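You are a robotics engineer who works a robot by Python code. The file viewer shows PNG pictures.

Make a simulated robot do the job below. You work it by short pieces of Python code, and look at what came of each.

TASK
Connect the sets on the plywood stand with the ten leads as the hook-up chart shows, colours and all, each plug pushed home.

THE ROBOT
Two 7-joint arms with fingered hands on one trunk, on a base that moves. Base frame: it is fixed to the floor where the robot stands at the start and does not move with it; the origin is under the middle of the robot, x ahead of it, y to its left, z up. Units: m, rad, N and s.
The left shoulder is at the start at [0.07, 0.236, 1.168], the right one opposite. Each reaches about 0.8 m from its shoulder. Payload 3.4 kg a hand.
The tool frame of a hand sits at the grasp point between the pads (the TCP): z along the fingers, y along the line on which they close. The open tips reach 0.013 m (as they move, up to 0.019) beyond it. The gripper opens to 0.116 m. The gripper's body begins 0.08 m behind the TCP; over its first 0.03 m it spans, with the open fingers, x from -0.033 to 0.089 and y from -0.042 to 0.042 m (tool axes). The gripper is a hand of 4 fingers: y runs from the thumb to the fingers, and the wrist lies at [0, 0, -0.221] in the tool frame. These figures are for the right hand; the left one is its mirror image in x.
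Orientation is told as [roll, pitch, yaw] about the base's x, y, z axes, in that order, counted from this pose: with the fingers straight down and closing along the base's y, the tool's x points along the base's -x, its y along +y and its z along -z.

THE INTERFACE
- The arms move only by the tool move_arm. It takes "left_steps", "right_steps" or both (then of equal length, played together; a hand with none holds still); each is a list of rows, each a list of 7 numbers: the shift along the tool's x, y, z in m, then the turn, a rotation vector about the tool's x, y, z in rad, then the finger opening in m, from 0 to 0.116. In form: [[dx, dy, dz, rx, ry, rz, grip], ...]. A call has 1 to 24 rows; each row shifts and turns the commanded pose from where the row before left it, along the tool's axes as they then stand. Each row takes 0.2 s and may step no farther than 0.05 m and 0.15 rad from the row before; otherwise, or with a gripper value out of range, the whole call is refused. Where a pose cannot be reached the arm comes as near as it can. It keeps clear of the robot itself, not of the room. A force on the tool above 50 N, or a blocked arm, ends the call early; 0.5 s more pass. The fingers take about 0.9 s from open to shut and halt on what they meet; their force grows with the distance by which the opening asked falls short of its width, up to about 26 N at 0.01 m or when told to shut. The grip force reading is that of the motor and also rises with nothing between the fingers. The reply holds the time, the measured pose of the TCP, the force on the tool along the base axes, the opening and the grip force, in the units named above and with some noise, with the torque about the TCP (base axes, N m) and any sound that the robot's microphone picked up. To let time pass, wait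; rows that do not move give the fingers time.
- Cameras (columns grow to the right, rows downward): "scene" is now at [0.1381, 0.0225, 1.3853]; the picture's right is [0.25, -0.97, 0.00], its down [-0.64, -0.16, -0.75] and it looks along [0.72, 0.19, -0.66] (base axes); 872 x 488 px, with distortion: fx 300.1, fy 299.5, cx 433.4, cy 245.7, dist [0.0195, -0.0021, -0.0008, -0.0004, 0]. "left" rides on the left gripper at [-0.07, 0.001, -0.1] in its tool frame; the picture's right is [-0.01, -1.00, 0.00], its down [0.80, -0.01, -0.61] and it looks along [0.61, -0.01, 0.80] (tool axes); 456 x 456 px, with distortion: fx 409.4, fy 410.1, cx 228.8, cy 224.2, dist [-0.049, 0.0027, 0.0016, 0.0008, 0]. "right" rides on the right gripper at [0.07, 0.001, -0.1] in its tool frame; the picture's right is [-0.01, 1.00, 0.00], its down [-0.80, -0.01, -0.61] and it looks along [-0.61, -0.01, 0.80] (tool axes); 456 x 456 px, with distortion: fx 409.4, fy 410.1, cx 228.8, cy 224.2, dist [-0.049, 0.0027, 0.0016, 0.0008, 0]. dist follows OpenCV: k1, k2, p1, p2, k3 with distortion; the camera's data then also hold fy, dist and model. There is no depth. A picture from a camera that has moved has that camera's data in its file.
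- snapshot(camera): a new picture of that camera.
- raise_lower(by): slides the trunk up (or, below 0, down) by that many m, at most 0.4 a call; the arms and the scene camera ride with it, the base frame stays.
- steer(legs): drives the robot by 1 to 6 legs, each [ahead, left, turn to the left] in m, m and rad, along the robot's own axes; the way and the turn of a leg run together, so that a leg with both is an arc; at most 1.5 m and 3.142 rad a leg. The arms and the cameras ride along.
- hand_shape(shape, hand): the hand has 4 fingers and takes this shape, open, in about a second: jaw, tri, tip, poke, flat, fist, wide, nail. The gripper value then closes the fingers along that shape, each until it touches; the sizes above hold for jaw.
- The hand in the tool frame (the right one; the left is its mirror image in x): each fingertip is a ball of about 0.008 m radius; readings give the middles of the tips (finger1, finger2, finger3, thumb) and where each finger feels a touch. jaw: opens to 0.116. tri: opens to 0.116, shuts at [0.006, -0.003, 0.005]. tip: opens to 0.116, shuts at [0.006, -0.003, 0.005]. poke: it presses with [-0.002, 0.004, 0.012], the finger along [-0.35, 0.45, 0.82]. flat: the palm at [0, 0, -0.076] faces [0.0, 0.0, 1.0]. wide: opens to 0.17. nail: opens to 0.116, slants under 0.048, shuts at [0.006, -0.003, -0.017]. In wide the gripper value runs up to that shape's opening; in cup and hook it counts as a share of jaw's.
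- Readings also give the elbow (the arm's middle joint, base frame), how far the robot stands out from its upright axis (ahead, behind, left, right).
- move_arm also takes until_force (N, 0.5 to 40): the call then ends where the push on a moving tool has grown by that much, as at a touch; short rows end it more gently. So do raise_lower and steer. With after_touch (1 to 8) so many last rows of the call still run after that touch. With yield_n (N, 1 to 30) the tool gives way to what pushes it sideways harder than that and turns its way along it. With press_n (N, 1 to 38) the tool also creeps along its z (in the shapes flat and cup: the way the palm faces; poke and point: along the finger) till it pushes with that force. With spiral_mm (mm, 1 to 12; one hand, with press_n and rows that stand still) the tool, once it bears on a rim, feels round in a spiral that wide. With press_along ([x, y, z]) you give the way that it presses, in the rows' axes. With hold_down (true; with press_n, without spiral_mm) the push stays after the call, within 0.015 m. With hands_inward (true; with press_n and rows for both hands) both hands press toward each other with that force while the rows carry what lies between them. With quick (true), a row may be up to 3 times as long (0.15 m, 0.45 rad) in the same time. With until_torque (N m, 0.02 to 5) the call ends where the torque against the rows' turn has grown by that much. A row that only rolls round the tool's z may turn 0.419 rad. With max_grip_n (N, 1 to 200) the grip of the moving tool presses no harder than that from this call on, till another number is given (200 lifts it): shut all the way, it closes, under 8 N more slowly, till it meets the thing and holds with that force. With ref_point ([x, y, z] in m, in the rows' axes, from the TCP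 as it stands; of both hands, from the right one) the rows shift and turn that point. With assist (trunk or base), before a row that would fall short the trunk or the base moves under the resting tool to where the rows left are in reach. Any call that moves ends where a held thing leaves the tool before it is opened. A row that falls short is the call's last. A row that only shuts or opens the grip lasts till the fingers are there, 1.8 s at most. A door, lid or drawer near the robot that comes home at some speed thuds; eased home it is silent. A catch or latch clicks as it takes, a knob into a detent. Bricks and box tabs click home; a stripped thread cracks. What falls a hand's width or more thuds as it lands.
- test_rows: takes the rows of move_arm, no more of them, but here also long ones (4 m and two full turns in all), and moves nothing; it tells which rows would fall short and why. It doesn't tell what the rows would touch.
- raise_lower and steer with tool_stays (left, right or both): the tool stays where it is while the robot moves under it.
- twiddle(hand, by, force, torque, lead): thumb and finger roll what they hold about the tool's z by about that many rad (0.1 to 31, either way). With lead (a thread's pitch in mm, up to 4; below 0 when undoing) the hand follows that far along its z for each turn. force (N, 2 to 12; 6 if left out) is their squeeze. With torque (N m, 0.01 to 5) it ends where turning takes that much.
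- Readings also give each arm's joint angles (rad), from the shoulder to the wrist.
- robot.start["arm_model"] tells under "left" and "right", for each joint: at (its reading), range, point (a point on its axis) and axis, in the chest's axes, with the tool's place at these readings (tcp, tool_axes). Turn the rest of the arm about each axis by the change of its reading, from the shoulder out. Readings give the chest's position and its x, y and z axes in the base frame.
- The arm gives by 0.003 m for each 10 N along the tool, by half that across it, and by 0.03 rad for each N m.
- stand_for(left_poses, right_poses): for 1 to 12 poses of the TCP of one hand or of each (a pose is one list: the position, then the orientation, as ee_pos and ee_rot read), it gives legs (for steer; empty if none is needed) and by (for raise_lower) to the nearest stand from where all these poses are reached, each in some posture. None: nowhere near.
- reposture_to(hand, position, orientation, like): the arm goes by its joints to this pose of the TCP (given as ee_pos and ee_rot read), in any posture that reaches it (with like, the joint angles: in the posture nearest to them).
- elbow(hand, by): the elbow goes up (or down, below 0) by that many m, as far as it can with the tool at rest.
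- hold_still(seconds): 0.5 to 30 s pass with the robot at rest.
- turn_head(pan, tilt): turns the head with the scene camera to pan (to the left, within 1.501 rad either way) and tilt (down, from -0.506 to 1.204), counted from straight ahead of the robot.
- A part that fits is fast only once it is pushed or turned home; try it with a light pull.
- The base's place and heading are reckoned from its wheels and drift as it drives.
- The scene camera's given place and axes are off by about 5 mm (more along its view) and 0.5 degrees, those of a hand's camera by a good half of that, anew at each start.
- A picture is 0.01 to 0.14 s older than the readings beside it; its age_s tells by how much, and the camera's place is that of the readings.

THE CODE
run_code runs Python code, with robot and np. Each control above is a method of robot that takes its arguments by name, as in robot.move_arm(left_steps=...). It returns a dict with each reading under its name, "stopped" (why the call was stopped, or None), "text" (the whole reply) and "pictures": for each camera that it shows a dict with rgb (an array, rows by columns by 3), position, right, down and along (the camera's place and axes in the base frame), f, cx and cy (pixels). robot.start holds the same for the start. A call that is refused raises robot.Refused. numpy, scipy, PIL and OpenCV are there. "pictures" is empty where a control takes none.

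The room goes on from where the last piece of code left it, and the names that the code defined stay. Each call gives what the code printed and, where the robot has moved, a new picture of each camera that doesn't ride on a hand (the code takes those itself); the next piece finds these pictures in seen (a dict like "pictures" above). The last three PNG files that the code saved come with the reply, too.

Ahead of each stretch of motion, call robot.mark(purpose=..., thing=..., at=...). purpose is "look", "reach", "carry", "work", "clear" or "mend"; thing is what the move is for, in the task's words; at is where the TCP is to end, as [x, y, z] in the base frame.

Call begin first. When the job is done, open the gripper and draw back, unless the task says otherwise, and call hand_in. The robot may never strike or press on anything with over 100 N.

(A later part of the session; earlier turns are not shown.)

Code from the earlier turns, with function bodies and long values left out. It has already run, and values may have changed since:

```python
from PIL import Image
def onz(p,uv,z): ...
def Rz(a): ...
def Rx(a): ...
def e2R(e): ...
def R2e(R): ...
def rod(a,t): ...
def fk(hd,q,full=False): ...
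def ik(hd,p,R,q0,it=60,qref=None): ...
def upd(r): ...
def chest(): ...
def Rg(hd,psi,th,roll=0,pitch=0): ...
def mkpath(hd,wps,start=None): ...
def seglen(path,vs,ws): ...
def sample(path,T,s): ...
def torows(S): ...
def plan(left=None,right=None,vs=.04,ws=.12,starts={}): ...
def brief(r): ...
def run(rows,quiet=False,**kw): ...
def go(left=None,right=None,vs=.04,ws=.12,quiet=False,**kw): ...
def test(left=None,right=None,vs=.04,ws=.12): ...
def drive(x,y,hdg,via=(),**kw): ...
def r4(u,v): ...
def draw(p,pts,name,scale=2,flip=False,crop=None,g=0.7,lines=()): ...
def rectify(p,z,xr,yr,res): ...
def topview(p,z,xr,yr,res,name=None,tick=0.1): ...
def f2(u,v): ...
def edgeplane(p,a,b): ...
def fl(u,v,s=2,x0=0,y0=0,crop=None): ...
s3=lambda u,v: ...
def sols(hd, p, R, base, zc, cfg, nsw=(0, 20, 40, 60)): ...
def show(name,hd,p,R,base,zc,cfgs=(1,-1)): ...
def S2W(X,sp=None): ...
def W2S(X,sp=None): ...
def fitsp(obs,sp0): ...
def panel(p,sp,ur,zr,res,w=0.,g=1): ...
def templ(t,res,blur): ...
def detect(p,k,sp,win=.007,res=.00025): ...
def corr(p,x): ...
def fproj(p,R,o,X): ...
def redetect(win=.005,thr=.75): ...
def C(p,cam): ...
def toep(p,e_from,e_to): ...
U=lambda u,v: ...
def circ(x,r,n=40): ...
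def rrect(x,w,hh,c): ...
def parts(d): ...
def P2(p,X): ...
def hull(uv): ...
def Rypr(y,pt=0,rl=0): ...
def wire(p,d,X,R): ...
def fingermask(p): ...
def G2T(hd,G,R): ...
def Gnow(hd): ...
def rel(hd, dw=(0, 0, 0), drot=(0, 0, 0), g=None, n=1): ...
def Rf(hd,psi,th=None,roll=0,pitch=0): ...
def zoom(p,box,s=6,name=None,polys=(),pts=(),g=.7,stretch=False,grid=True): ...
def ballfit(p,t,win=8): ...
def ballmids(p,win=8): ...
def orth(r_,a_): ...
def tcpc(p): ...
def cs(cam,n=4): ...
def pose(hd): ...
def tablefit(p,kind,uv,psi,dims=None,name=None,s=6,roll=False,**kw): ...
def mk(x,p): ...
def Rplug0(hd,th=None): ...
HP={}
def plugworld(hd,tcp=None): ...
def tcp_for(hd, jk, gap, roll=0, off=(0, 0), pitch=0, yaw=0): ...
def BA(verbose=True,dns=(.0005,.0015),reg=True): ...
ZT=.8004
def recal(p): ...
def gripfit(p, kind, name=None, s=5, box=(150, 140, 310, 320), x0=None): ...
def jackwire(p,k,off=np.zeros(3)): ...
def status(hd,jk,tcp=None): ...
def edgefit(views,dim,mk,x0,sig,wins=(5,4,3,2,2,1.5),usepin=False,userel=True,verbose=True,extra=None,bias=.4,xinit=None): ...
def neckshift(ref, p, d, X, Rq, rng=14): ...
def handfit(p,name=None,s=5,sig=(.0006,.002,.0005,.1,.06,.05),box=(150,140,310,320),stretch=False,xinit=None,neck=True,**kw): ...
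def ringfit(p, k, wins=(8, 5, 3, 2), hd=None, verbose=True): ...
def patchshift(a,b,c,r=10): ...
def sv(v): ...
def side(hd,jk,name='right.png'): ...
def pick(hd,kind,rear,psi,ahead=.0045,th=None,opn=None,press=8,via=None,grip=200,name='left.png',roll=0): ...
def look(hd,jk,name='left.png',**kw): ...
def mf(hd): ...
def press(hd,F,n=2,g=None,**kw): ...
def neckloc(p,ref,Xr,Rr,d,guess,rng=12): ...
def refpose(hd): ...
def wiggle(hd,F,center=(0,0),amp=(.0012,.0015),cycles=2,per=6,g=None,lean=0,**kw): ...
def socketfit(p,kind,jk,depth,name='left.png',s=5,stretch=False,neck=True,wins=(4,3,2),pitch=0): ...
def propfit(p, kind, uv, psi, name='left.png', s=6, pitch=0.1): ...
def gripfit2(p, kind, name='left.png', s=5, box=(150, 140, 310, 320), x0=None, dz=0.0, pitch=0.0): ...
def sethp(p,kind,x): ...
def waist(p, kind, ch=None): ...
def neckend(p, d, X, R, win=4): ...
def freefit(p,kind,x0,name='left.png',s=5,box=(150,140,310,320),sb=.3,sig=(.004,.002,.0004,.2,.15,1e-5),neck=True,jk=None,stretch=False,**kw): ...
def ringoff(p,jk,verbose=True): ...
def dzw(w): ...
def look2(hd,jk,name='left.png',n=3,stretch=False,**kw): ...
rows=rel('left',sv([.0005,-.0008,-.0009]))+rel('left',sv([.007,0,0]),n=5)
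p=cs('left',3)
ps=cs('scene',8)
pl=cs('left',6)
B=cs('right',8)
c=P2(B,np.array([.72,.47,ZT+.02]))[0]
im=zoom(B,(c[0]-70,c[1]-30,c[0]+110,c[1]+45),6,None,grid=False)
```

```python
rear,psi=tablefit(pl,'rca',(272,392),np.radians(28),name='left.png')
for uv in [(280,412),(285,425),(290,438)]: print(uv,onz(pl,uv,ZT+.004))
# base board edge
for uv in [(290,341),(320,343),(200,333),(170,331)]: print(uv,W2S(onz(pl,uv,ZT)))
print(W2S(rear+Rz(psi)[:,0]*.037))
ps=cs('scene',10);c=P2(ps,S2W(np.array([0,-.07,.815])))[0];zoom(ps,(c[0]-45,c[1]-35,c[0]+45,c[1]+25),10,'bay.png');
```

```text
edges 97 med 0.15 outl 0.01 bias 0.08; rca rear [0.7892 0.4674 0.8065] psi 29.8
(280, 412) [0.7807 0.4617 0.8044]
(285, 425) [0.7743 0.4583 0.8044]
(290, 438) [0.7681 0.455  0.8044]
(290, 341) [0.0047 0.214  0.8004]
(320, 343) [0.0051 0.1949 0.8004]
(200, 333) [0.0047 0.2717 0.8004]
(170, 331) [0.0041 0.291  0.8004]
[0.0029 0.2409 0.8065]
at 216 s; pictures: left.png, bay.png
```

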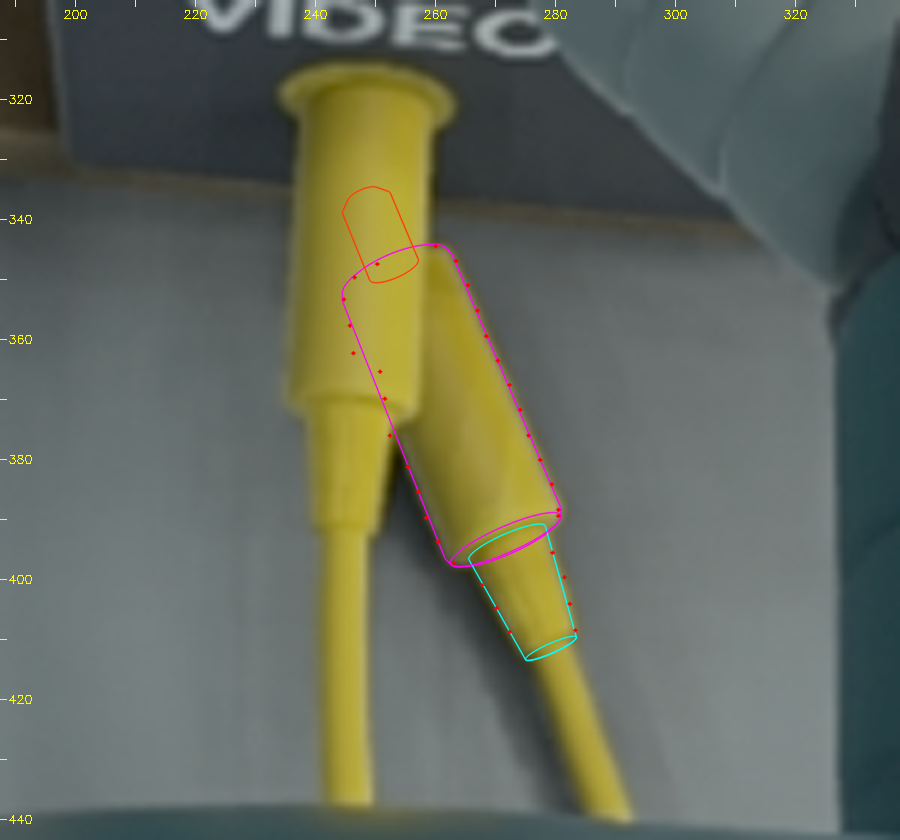

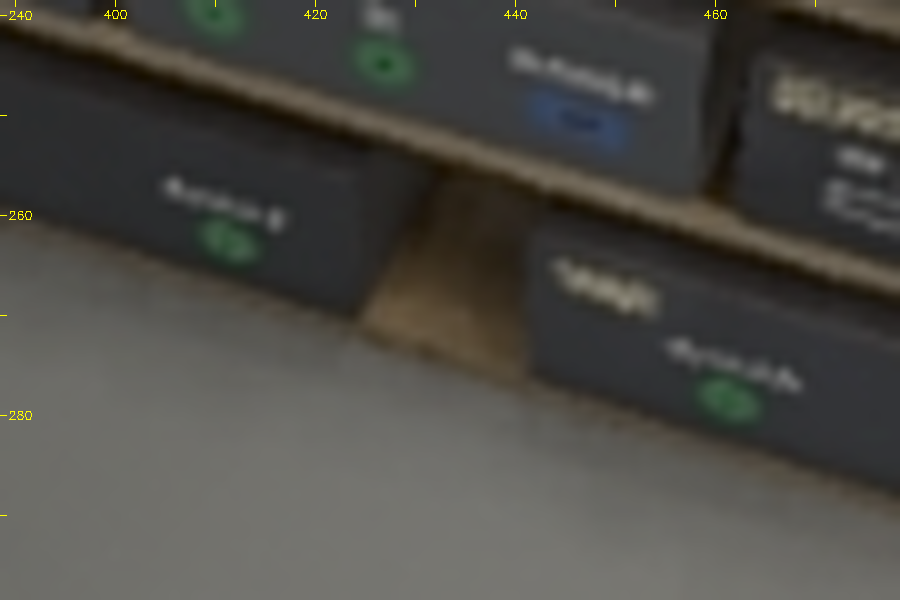

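```python
Ra=Rf('left',np.radians(28));Rm_=Rf('left',np.radians(20))
Gc=np.array([.769,.4555,ZT+.012])
robot.mark(purpose='mend',thing='yellow lead, second plug (squeezed out of the fingers)',at=G2T('left',Gc,Ra).tolist())
W=[(G2T('left',[.75,.465,.92],Rm_),Rm_,.012),(G2T('left',[.733,.425,ZT+.04],Ra),Ra,.014),(G2T('left',[.752,.443,ZT+.019],Ra),Ra,.014),(G2T('left',Gc,Ra),Ra,.014)]
r=go(left=W[:2],vs=.03,quiet=True);r=go(left=W[2:],vs=.01,until_force=5)
p=cs('left',4);print(Gnow('left'));zoom(p,(60,60,400,400),2.7,'left.png');
```

```text
t=221.9 stopped=None
 l p=[0.7697, 0.457, 0.8292] e=[0.002, -1.257, 0.488] F=[-1.0, -0.6, 0.4] gap=0.0144 gf=0.1 elb=[0.4002, 0.3748, 1.1469] q=[0.29, 0.97, -1.17, 1.16, -0.94, -0.82, -2.17]
 r p=[0.7881, -0.2627, 0.9208] e=[0.001, -0.525, 1.657] F=[-0.1, 0.7, -0.8] gap=0.1159 gf=0.1 elb=[0.5354, -0.4875, 1.2184] q=[1.1, 0.81, -1.48, 1.28, 1.87, -1.08, -2.95]
  >> left joints allow a turn about the tool's z of: [0.873, -5.411]
[0.7691 0.4547 0.8119]
at 222 s; pictures: scene, left.png
```

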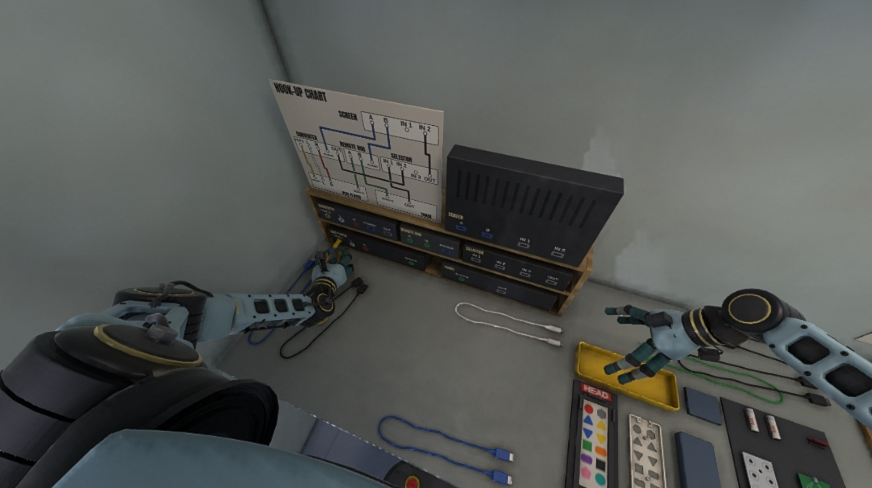

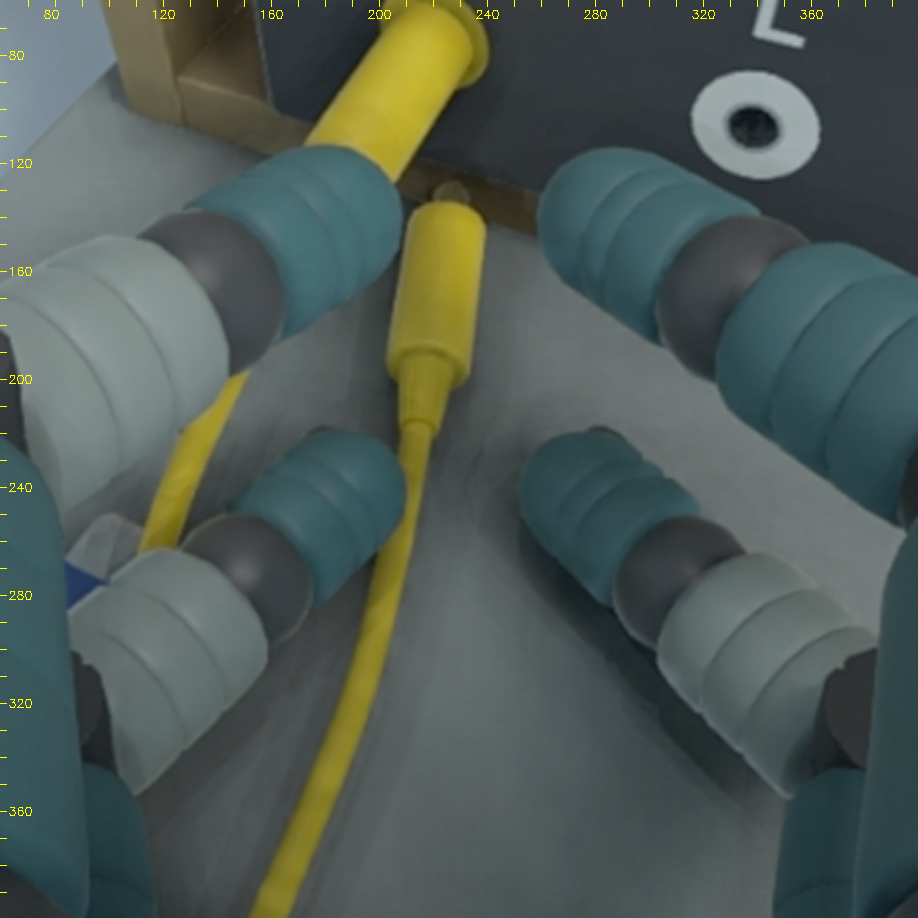

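```python
dn=(pose('left')[1].T@[0,0,-1.]).tolist()
rows=rel('left',(.0005,.001,-.003),g=.012)+[[0,0,0,0,0,0,0.]]
r=run({'left':rows},press_n=2,press_along=dn,max_grip_n=6)
p=cs('left',3);print(Gnow('left'),r['left_fingertips']);zoom(p,(120,100,340,340),3.5,'left.png');
```

```text
t=223.5 stopped=None
 l p=[0.768, 0.4583, 0.8279] e=[0.009, -1.254, 0.484] F=[-3.4, -0.1, 5.3] gap=0.0000 gf=2.7 elb=[0.4016, 0.3686, 1.1442] q=[0.29, 0.96, -1.17, 1.13, -0.96, -0.81, -2.16]
 r p=[0.7882, -0.2631, 0.9215] e=[0.001, -0.525, 1.657] F=[0.2, -0.4, 0.5] gap=0.1159 gf=0.1 elb=[0.5358, -0.4876, 1.2182] q=[1.1, 0.8, -1.48, 1.27, 1.87, -1.08, -2.95]
  >> left joints allow a turn about the tool's z of: [0.873, -5.411]
[0.7694 0.457  0.8073] [[-0.0199, 0.0071, 0.0065], [0.0192, 0.008, 0.0068], [0.0186, -0.0045, 0.007], [-0.019, -0.005, 0.0062]]
at 224 s; pictures: scene, left.png
```

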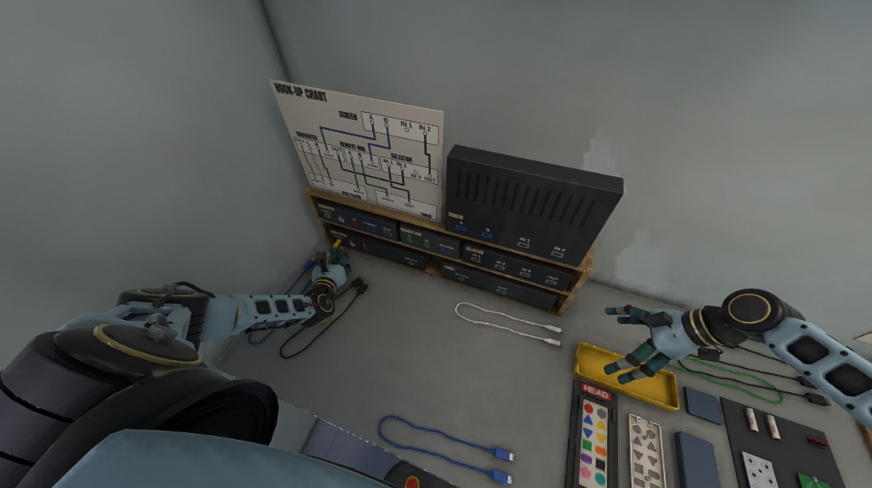

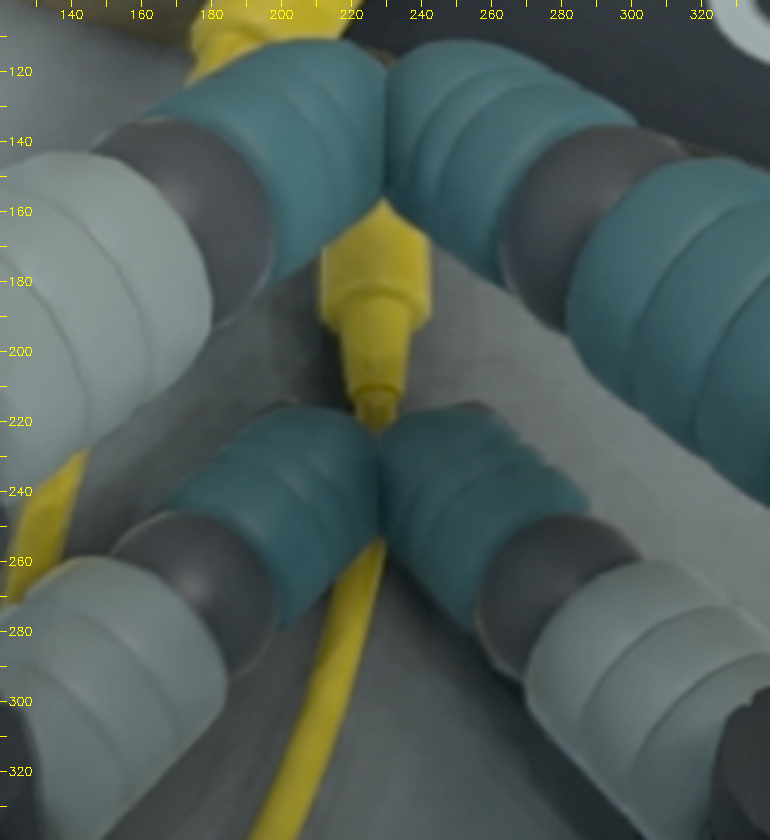

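```python
G0=Gnow('left');Ra=Rf('left',np.radians(20));G1=G0+[-.03,-.037,.0005]
rows,_=plan(left=[(G2T('left',G1,Ra),Ra,0.)],vs=.007,ws=.05)
r=run(rows,press_n=1.5,press_along=dn)
p=cs('left',3);print(Gnow('left'),r['left_fingertips']);zoom(p,(60,60,400,400),2.7,'left.png');
```

```text
t=228.7 stopped=None
 l p=[0.7388, 0.4218, 0.8274] e=[0.005, -1.255, 0.342] F=[1.2, 0.2, 1.2] gap=0.0000 gf=6.2 elb=[0.3821, 0.3881, 1.1573] q=[0.21, 1.04, -1.22, 1.29, -1.08, -0.86, -2.09]
 r p=[0.7887, -0.2628, 0.9213] e=[0.001, -0.525, 1.657] F=[-0.4, -0.3, 0.4] gap=0.1159 gf=0.0 elb=[0.5338, -0.4859, 1.2183] q=[1.1, 0.8, -1.48, 1.27, 1.87, -1.08, -2.95]
  >> left joints allow a turn about the tool's z of: [0.873, -5.236]
[0.7375 0.4195 0.8083] [[-0.0191, 0.0058, 0.0066], [0.0193, 0.0078, 0.006], [0.0187, -0.0042, 0.0056], [-0.0187, -0.0049, 0.0067]]
at 229 s; pictures: scene, left.png
```

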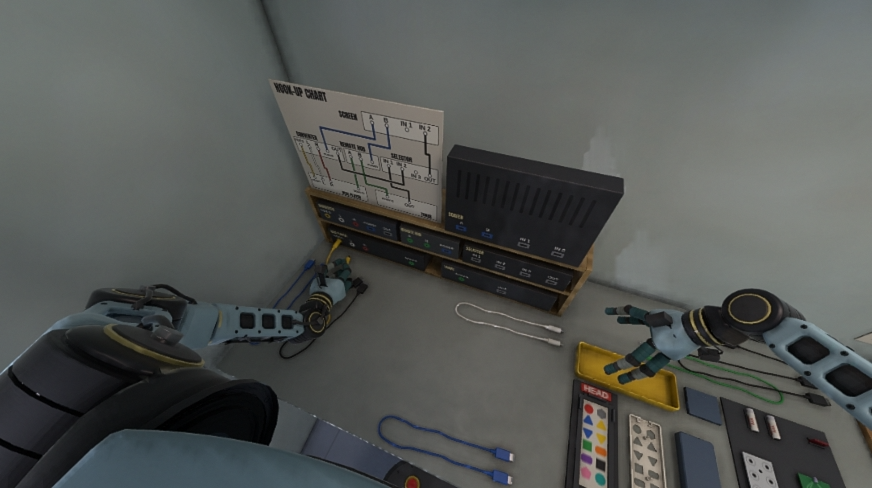

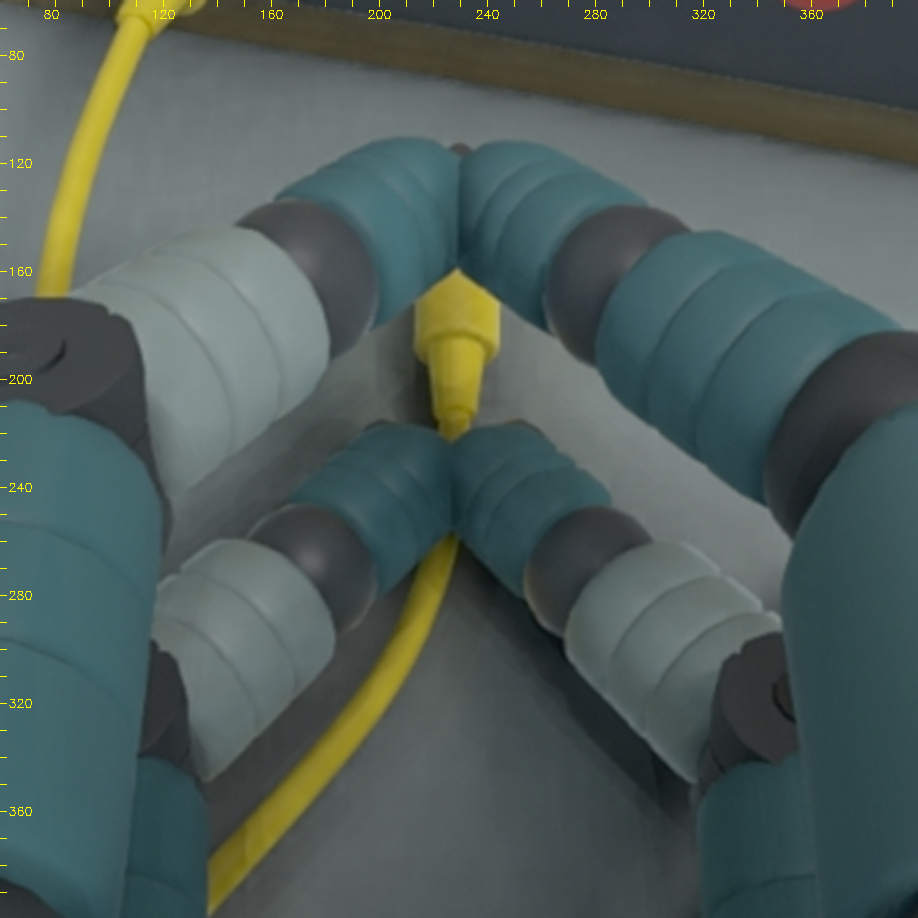

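```python
r=run({'left':[[0,0,0,0,0,0,.012]]+rel('left',(.004,.003,.008),g=.024,n=2)},quiet=True)
p=cs('left',4);print(Gnow('left'));zoom(p,(60,60,400,400),2.7,'left.png');
```

```text
[0.7413 0.4212 0.8164]
at 233 s; pictures: scene, left.png
```

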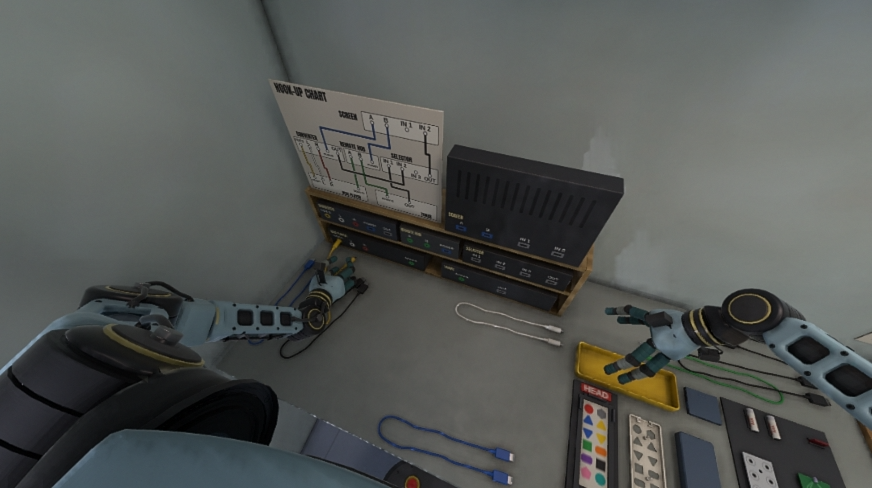

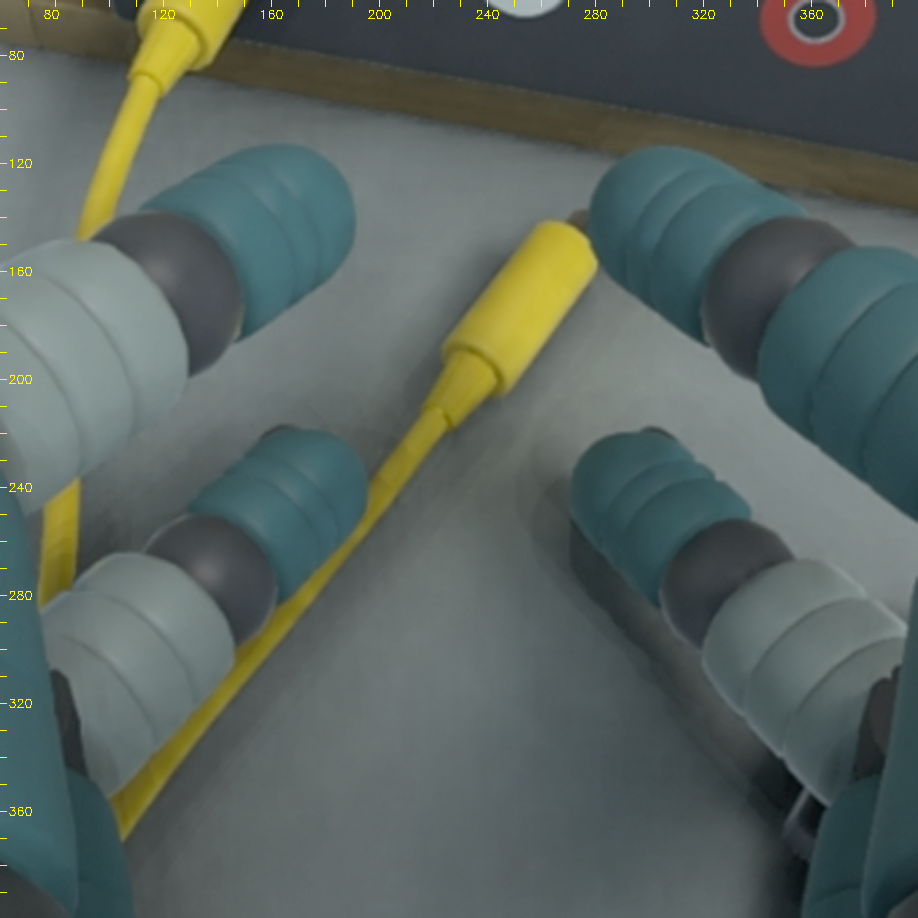

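```python
rear,psi=tablefit(p,'rca',(234,196),np.radians(-14))
ps=cs('scene',8);o,R=pose('left');wr=o-R[:,2]*.221;print(wr)
c=P2(ps,wr)[0]
polys=[(P2(ps,wr+circ(0,r_)@np.array([R[:,1],R[:,0],R[:,2]])+R[:,1]*dy),(0,255,0)) for r_,dy in[(.035,-.035),(.035,.035)]]
zoom(ps,(c[0]-60,c[1]-50,c[0]+60,c[1]+40),8,'wrist.png',polys)
B=cs('right',8);c=P2(B,wr)[0];zoom(B,(c[0]-90,c[1]-60,c[0]+60,c[1]+50),6,'right.png',[(P2(B,wr+circ(0,.035)@np.array([R[:,1],R[:,0],R[:,2]])-R[:,1]*.035),(0,255,0))]);
```

```text
edges 113 med 0.12 outl 0.01 bias -0.21; rca rear [0.7686 0.4297 0.8065] psi -11.1
[0.5459 0.35   0.9041]
at 233 s; pictures: wrist.png, right.png
```

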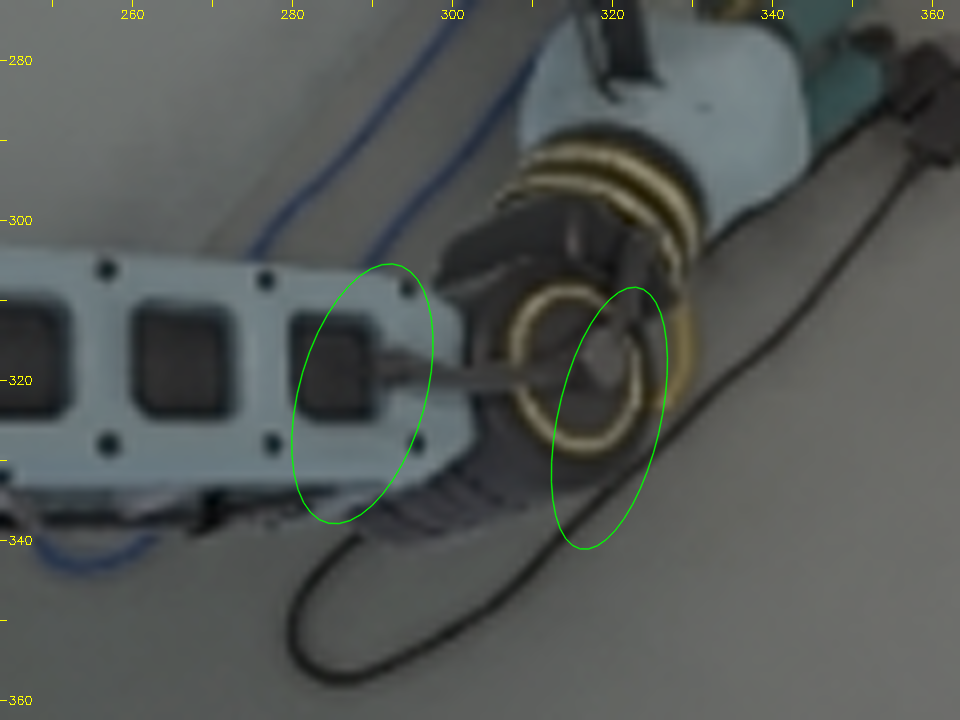

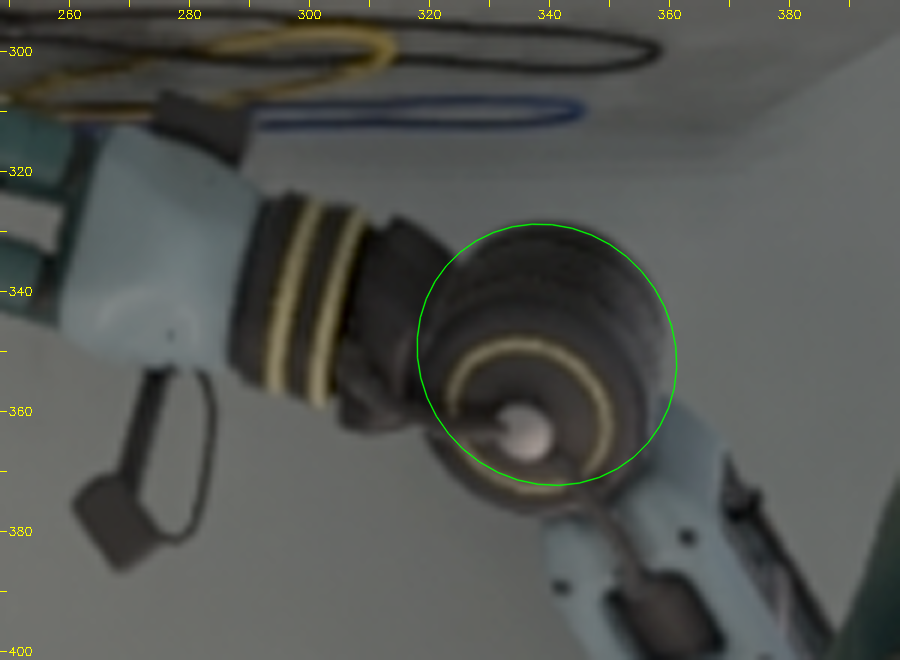

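```python
Ra=Rf('left',psi);G=rear+Rz(psi)[:,0]*.0055;G[2]=ZT+.0085
robot.mark(purpose='reach',thing='yellow lead, second plug',at=G2T('left',G,Ra).tolist())
r=go(left=[(G2T('left',G+Rz(psi)@[-.006,0,.008],Ra),Ra,.022)],vs=.01,ws=.1,quiet=True)
p=cs('left',3);rear,psi=tablefit(p,'rca',P2(p,rear)[0],psi);Ra=Rf('left',psi);G=rear+Rz(psi)[:,0]*.0055;G[2]=ZT+.008
r=go(left=[(G2T('left',G,Ra),Ra,.018)],vs=.005,until_force=4,quiet=True)
dn=(pose('left')[1].T@[0,0,-1.]).tolist();PP=[]
for F in(4,16):
    r=run({'left':[[0,0,0,0,0,0,.018]]*2},press_n=F,press_along=dn,quiet=True)
    p=cs('left',4);PP.append(p);print(F,r['left_wrist_force'],Gnow('left'),r['left_ee_pos'],r['left_ee_rot'],r['left_fingertips'][1:3]);
    x=freefit(p,'rca',[.0055,0,-.002,0,0],sig=(.004,.003,.003,.1,.01),sb=.05,name='left.png',usepin=True);print(ballmids(p))
```

```text
edges 95 med 0.35 outl 0.19 bias 0.08; rca rear [0.7707 0.4294 0.8065] psi -9.0
4 [0.1, -0.9, 0.7] [0.776  0.4305 0.8082] [0.7781, 0.4317, 0.8279] [0.005, -1.252, -0.163] [[0.019, 0.0173, 0.0049], [0.0188, -0.0163, 0.0051]]
neck None 0.000; edges 167 med 0.20 outl 0.03 bias 0.00; left rca ahead,left,dz mm [ 1.49  1.8  -2.1 ] ypr [-7.7  0.3 -0. ]
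-1 [([292.1, 142.1], [-0.94, 0.14], 0.3), ([173.4, 141.5], [0.56, 0.22], 0.21)]
1 [([281.5, 243.1], [-0.01, -0.45], 0.21), ([185.2, 244.6], [1.01, 0.28], 1.04)]
[(-1, np.float64(0.0175), array([292.066 , 142.1203]), array([173.3692, 141.4802]), np.float64(0.2979401691564145)), (1, np.float64(0.0168), array([281.5427, 243.097 ]), array([185.1744, 244.554 ]), np.float64(1.0370759044884075))]
16 [-0.9, -0.7, 15.8] [0.7775 0.4295 0.8079] [0.7794, 0.4307, 0.8265] [0.005, -1.261, -0.164] [[0.019, 0.0172, 0.004], [0.0182, -0.0157, 0.0043]]
neck -3.75 -0.005; edges 131 med 0.40 outl 0.19 bias 0.01; left rca ahead,left,dz mm [ 9.66 -0.27  1.7 ] ypr [ 1.9 -0.1 -0. ]
-1 [([291.9, 142.2], [-0.98, 0.16], 0.24), ([173.4, 141.5], [0.57, 0.24], 0.24)]
1 [([280.6, 243.6], [0.03, -0.28], 0.23), ([181.0, 243.3], [-0.74, -0.13], 0.32)]
[(-1, np.float64(0.0175), array([291.923, 142.174]), array([173.3973, 141.5451]), np.float64(0.24478907847985476)), (1, np.float64(0.01645), array([280.6271, 243.5978]), array([181.0475, 243.3354]), np.float64(0.31906776897882355))]
at 239 s; pictures: scene, left.png
```

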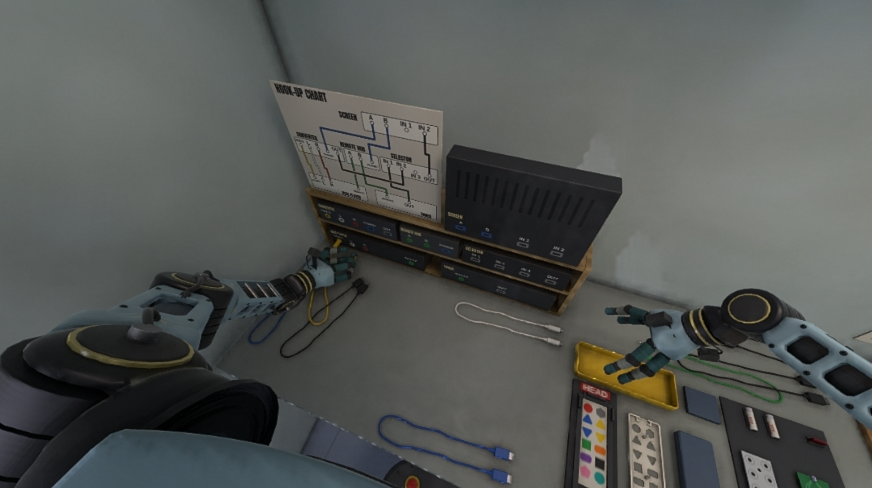

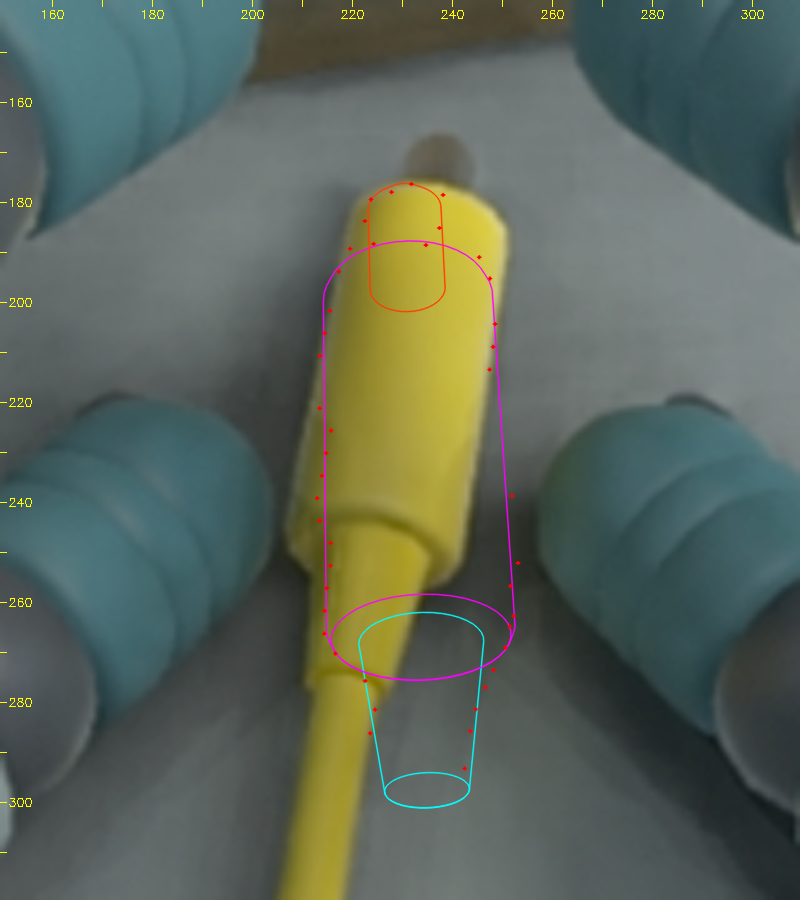

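```python
p=PP[1];rear,psi=tablefit(p,'rca',(224,250),np.radians(-17))
psh=np.radians(-12);Ra=Rf('left',psh);G=rear+Rz(psi)[:,0]*.0065;G[2]=Gnow('left')[2]+.003
rows,_=plan(left=[(G2T('left',G,Ra),Ra,.018)],vs=.005,ws=.05)
r=run({'left':rel('left',(0,0,.002),g=.018)+rows['left']},quiet=True);print(Gnow('left'),G,r['left_wrist_force'])
r=run({'left':[[0,0,0,0,0,0,.018],[0,0,0,0,0,0,0.],[0,0,0,0,0,0,0.]]},press_n=3,press_along=dn,max_grip_n=5)
p=cs('left',3);print(Gnow('left'),r['left_fingertips'],waist(p,'rca'))
x=freefit(p,'rca',[.0065,0,-.002,np.radians(-5),0],sig=(.004,.002,.0003,.1,.01),usepin=True);sethp(p,'rca',x)
ps=cs('scene',8);topview(ps,ZT+.004,(.52,.84),(.26,.58),.0005,'top.png',tick=.05);
```

```text
edges 142 med 0.18 outl 0.06 bias 0.09; rca rear [0.7766 0.4324 0.8065] psi -17.1
[0.7805 0.43   0.8074] [0.7828 0.4305 0.8109] [-3.1, 0.2, 5.3]
t=242.2 stopped=None
 l p=[0.7828, 0.4323, 0.8264] e=[-0.009, -1.253, -0.194] F=[0.0, -0.3, 3.8] gap=0.0000 gf=5.1 elb=[0.4356, 0.359, 1.1444] q=[0.51, 0.88, -1.56, 0.58, -2.14, -0.88, -1.04]
 r p=[0.7896, -0.2631, 0.9215] e=[0.003, -0.524, 1.657] F=[-1.0, -0.5, 0.3] gap=0.1159 gf=0.0 elb=[0.5329, -0.4847, 1.2203] q=[1.1, 0.81, -1.48, 1.27, 1.87, -1.08, -2.95]
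  >> left_mean force: [-1.46, -0.45, 2.36] | left_touch: [-, [0.0201, 0.0076, 0.0055], [0.0201, -0.0056, 0.0075], -] | right_mean force: [0.05, -0.08, -0.04] | left joints allow a turn about the tool's z of: [1.92, -4.014]
[0.7809 0.4301 0.8079] [[-0.0181, 0.0067, 0.0067], [0.0192, 0.0128, 0.0053], [0.0192, -0.0102, 0.0053], [-0.0194, -0.0041, 0.0054]] (np.float64(27.542129516601562), np.float64(229.79561614990234))
neck -1.0 -0.104; edges 112 med 0.28 outl 0.07 bias 0.12; left rca ahead,left,dz mm [ 1.78  1.26 -2.02] ypr [-4.4  0.4 -0. ]
at 242 s; pictures: scene, left.png, top.png
```

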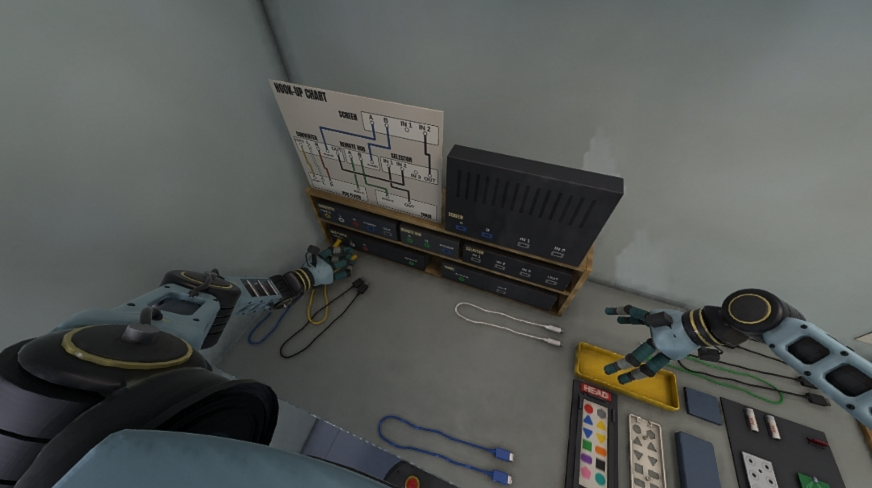

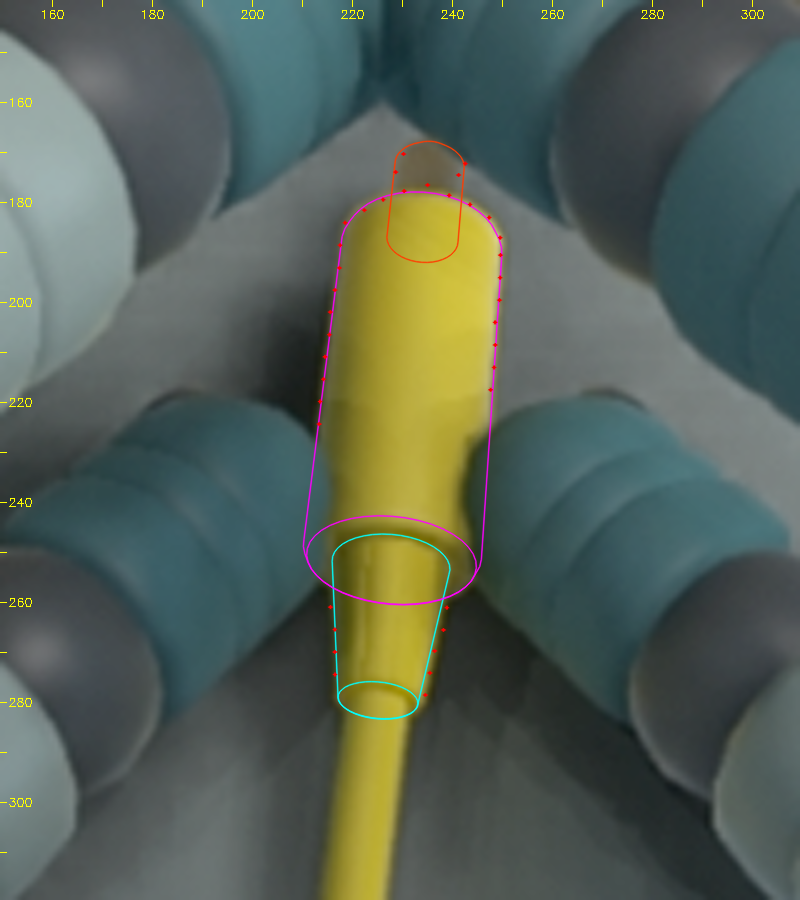

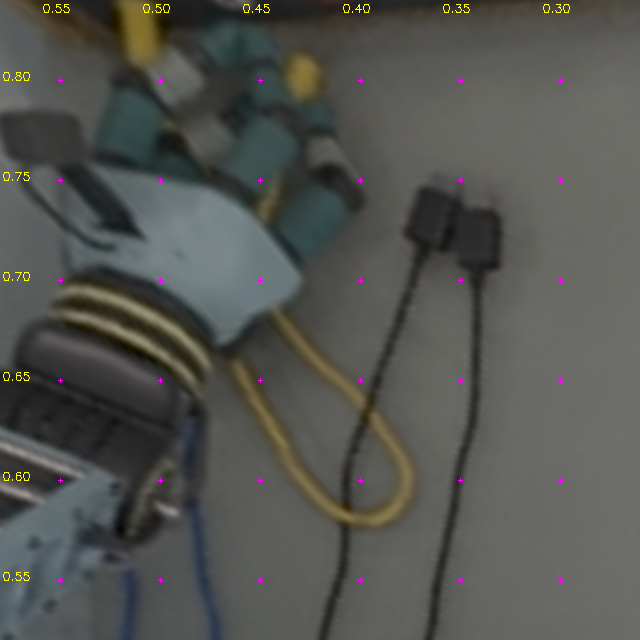

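```python
zoom(p,(0,0,456,456),2,'left.png')
B=cs('right',8);c=P2(B,np.array([.72,.45,ZT+.03]))[0]
im=zoom(B,(c[0]-70,c[1]-30,c[0]+100,c[1]+55),6,None,grid=False);Image.fromarray(np.ascontiguousarray(im[::-1,::-1])).save('right.png')
```

```text
at 242 s; pictures: left.png, right.png
```

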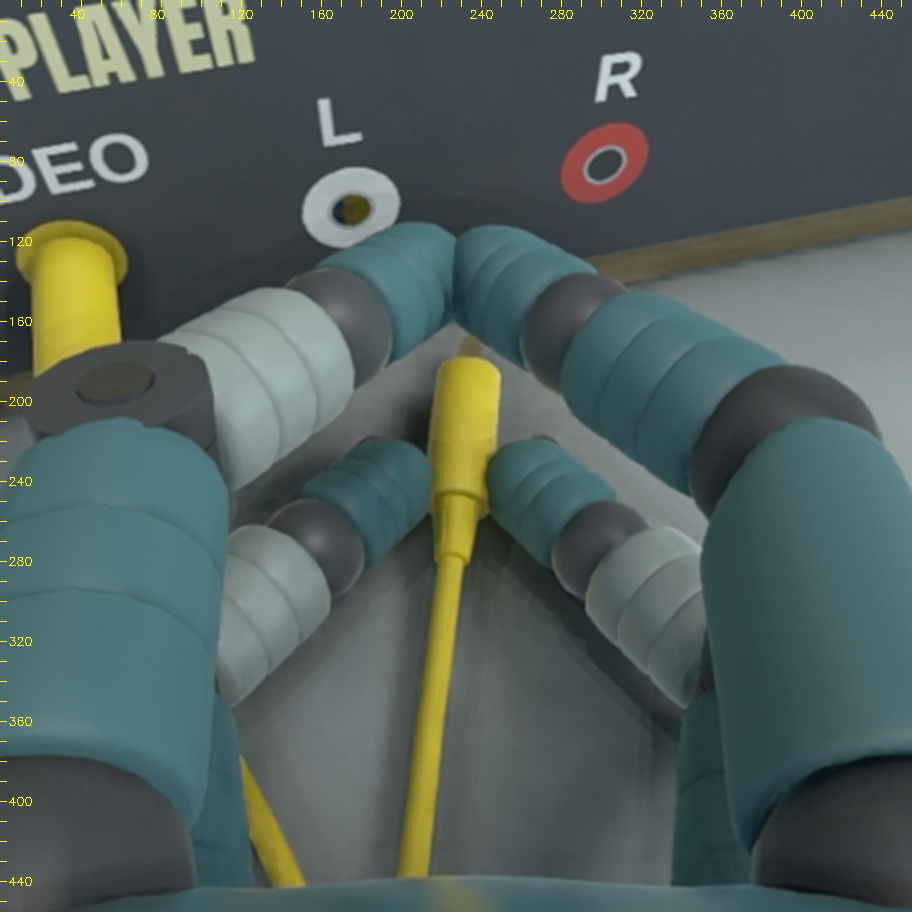

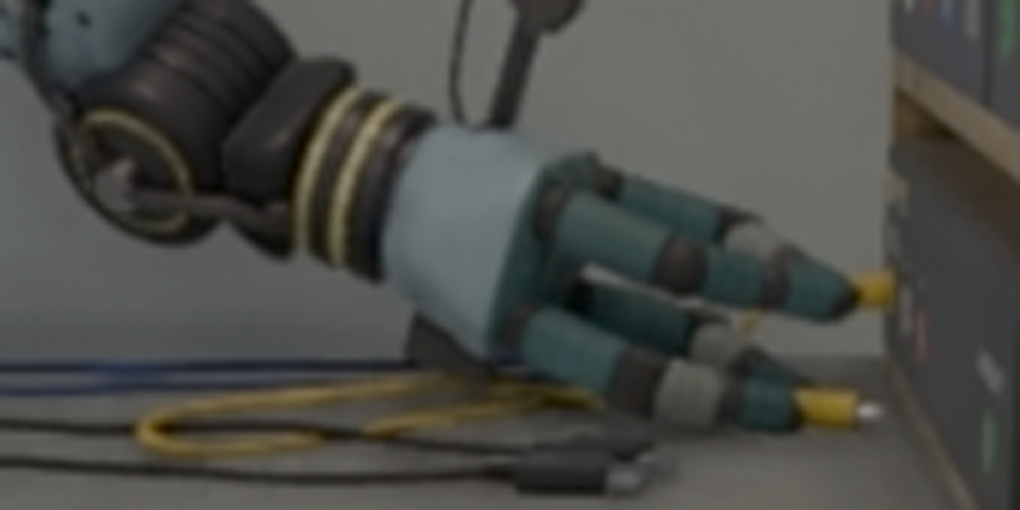

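```python
def Wf(hd,G,psi_deg,g=0.,th=None,roll=0):
    R=Rf(hd,np.radians(psi_deg),None if th is None else np.radians(th),np.radians(roll));return (G2T(hd,G,R),R,g)
W=[Wf('left',[.772,.430,.822],-8),Wf('left',[.722,.448,.838],2),Wf('left',[.664,.4862,.820],8.5)]
robot.mark(purpose='carry',thing='yellow lead, second plug (seating it in the fingers)',at=W[-1][0].tolist())
r=go(left=W,vs=.02,ws=.08)
p=cs('left',3);print(Gnow('left'),waist(p,'rca'))
x=freefit(p,'rca',HP['left']['f'],sig=(.003,.002,.0005,.1,.1),usepin=True,box=(130,110,330,380),s=3.5);sethp(p,'rca',x)
```

```text
t=245.1 stopped=None
 l p=[0.6664, 0.4874, 0.8386] e=[-0.002, -1.252, 0.144] F=[0.0, 0.3, -0.5] gap=0.0000 gf=4.8 elb=[0.3617, 0.4101, 1.1943] q=[0.12, 1.23, -1.34, 1.18, -1.52, -0.92, -1.56]
 r p=[0.7892, -0.2627, 0.9214] e=[0.003, -0.524, 1.657] F=[-0.2, 0.2, -0.9] gap=0.1159 gf=0.1 elb=[0.5343, -0.4861, 1.2164] q=[1.1, 0.8, -1.48, 1.27, 1.87, -1.08, -2.95]
  >> left_touch: [-, [0.0188, 0.0069, 0.0043], [0.0201, -0.0055, 0.0063], -] | left joints allow a turn about the tool's z of: [1.396, -4.538]
[0.6641 0.4856 0.8189] (np.float64(26.162694295247405), np.float64(228.07562510172522))
neck -0.875 0.043; edges 117 med 0.34 outl 0.11 bias 0.10; left rca ahead,left,dz mm [ 2.61  1.63 -2.01] ypr [-4.7 -1.1 -0. ]
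at 245 s; pictures: scene, left.png
```

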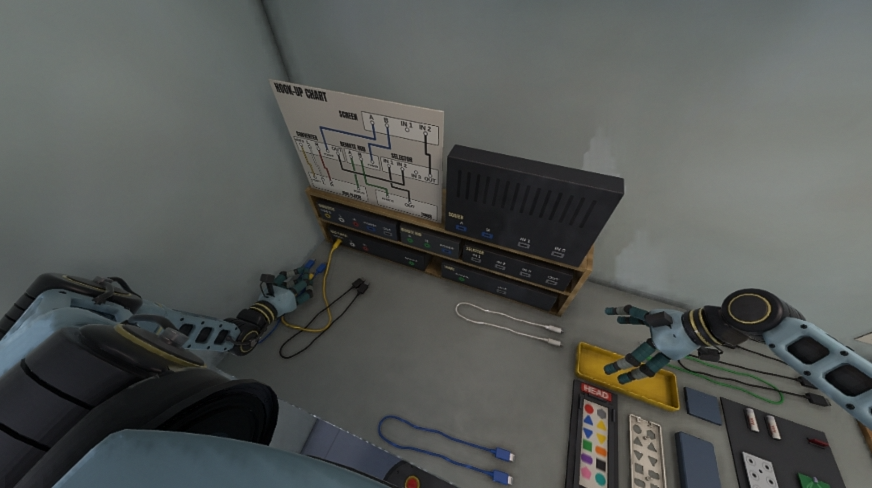

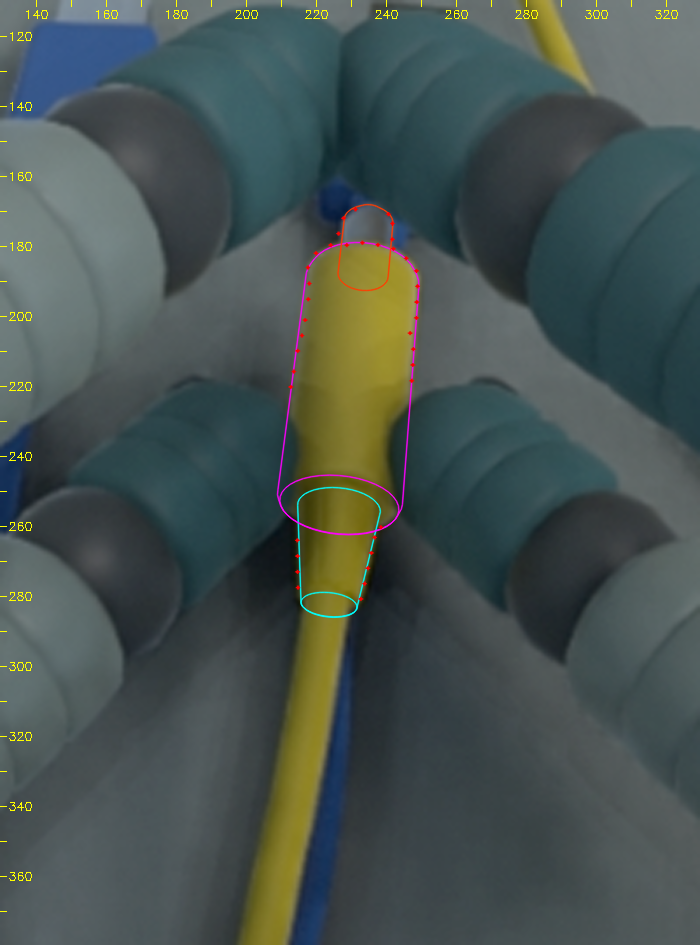

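```python
Xp,Rw,tip=plugworld('left',p['tcp']);print(Xp,tip,np.degrees(np.arctan2(Rw[1,0],Rw[0,0])))
for uv in [(231,290),(230.5,305),(227,340),(222,378)]: print(uv,onz(p,uv,ZT+.0023)+[0,.0023,0])
print(onz(p,(246.5,178),ZT+.002))
zoom(p,(190,150,280,390),4,'left.png',[(P2(p,np.array([[.7006,.4889,.8027],[.6857,.488,.8027],[.6546,.4857,.8027],[.6411,.4843,.8027],[.6251,.485,.8027]])),(255,0,0))],stretch=True);
```

```text
[0.6613 0.487  0.8169] [0.6984 0.4893 0.8175] 3.542883091451519
(231, 290) [0.6553 0.4867 0.8027]
(230.5, 305) [0.6497 0.4861 0.8027]
(227, 340) [0.6371 0.4854 0.8027]
(222, 378) [0.6247 0.4851 0.8027]
[0.7085 0.4855 0.8024]
at 245 s; pictures: left.png
```

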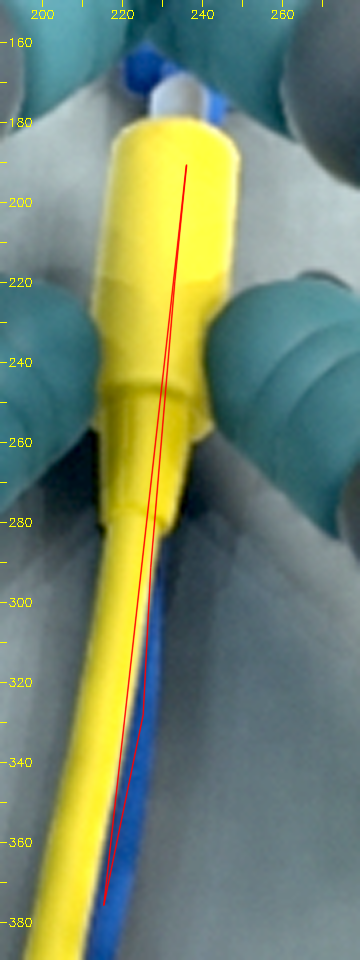

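```python
r=run({'left':rel('left',(0,0,-.008),n=4)},quiet=True)
p=cs('left',3);print(Gnow('left'),waist(p,'rca'),r['left_wrist_force'],r['left_touch'],r['left_fingertips'][1:3])
x=freefit(p,'rca',HP['left']['f'],sig=(.003,.002,.002,.1,.1),sb=.1,usepin=True)
```

```text
[0.6637 0.4862 0.8116] (np.float64(26.270004272460966), np.float64(228.02234141031897)) [-0.7, 0.0, 0.6] [None, [0.0184, 0.0061, 0.0037], [0.0199, -0.0058, 0.0062], None] [[0.0192, 0.0128, 0.0053], [0.0193, -0.0103, 0.0042]]
neck -2.75 0.069; edges 116 med 0.26 outl 0.04 bias 0.03; left rca ahead,left,dz mm [ 2.97  1.62 -1.21] ypr [-4.7 -2.3 -0. ]
at 246 s; pictures: scene, left.png
```

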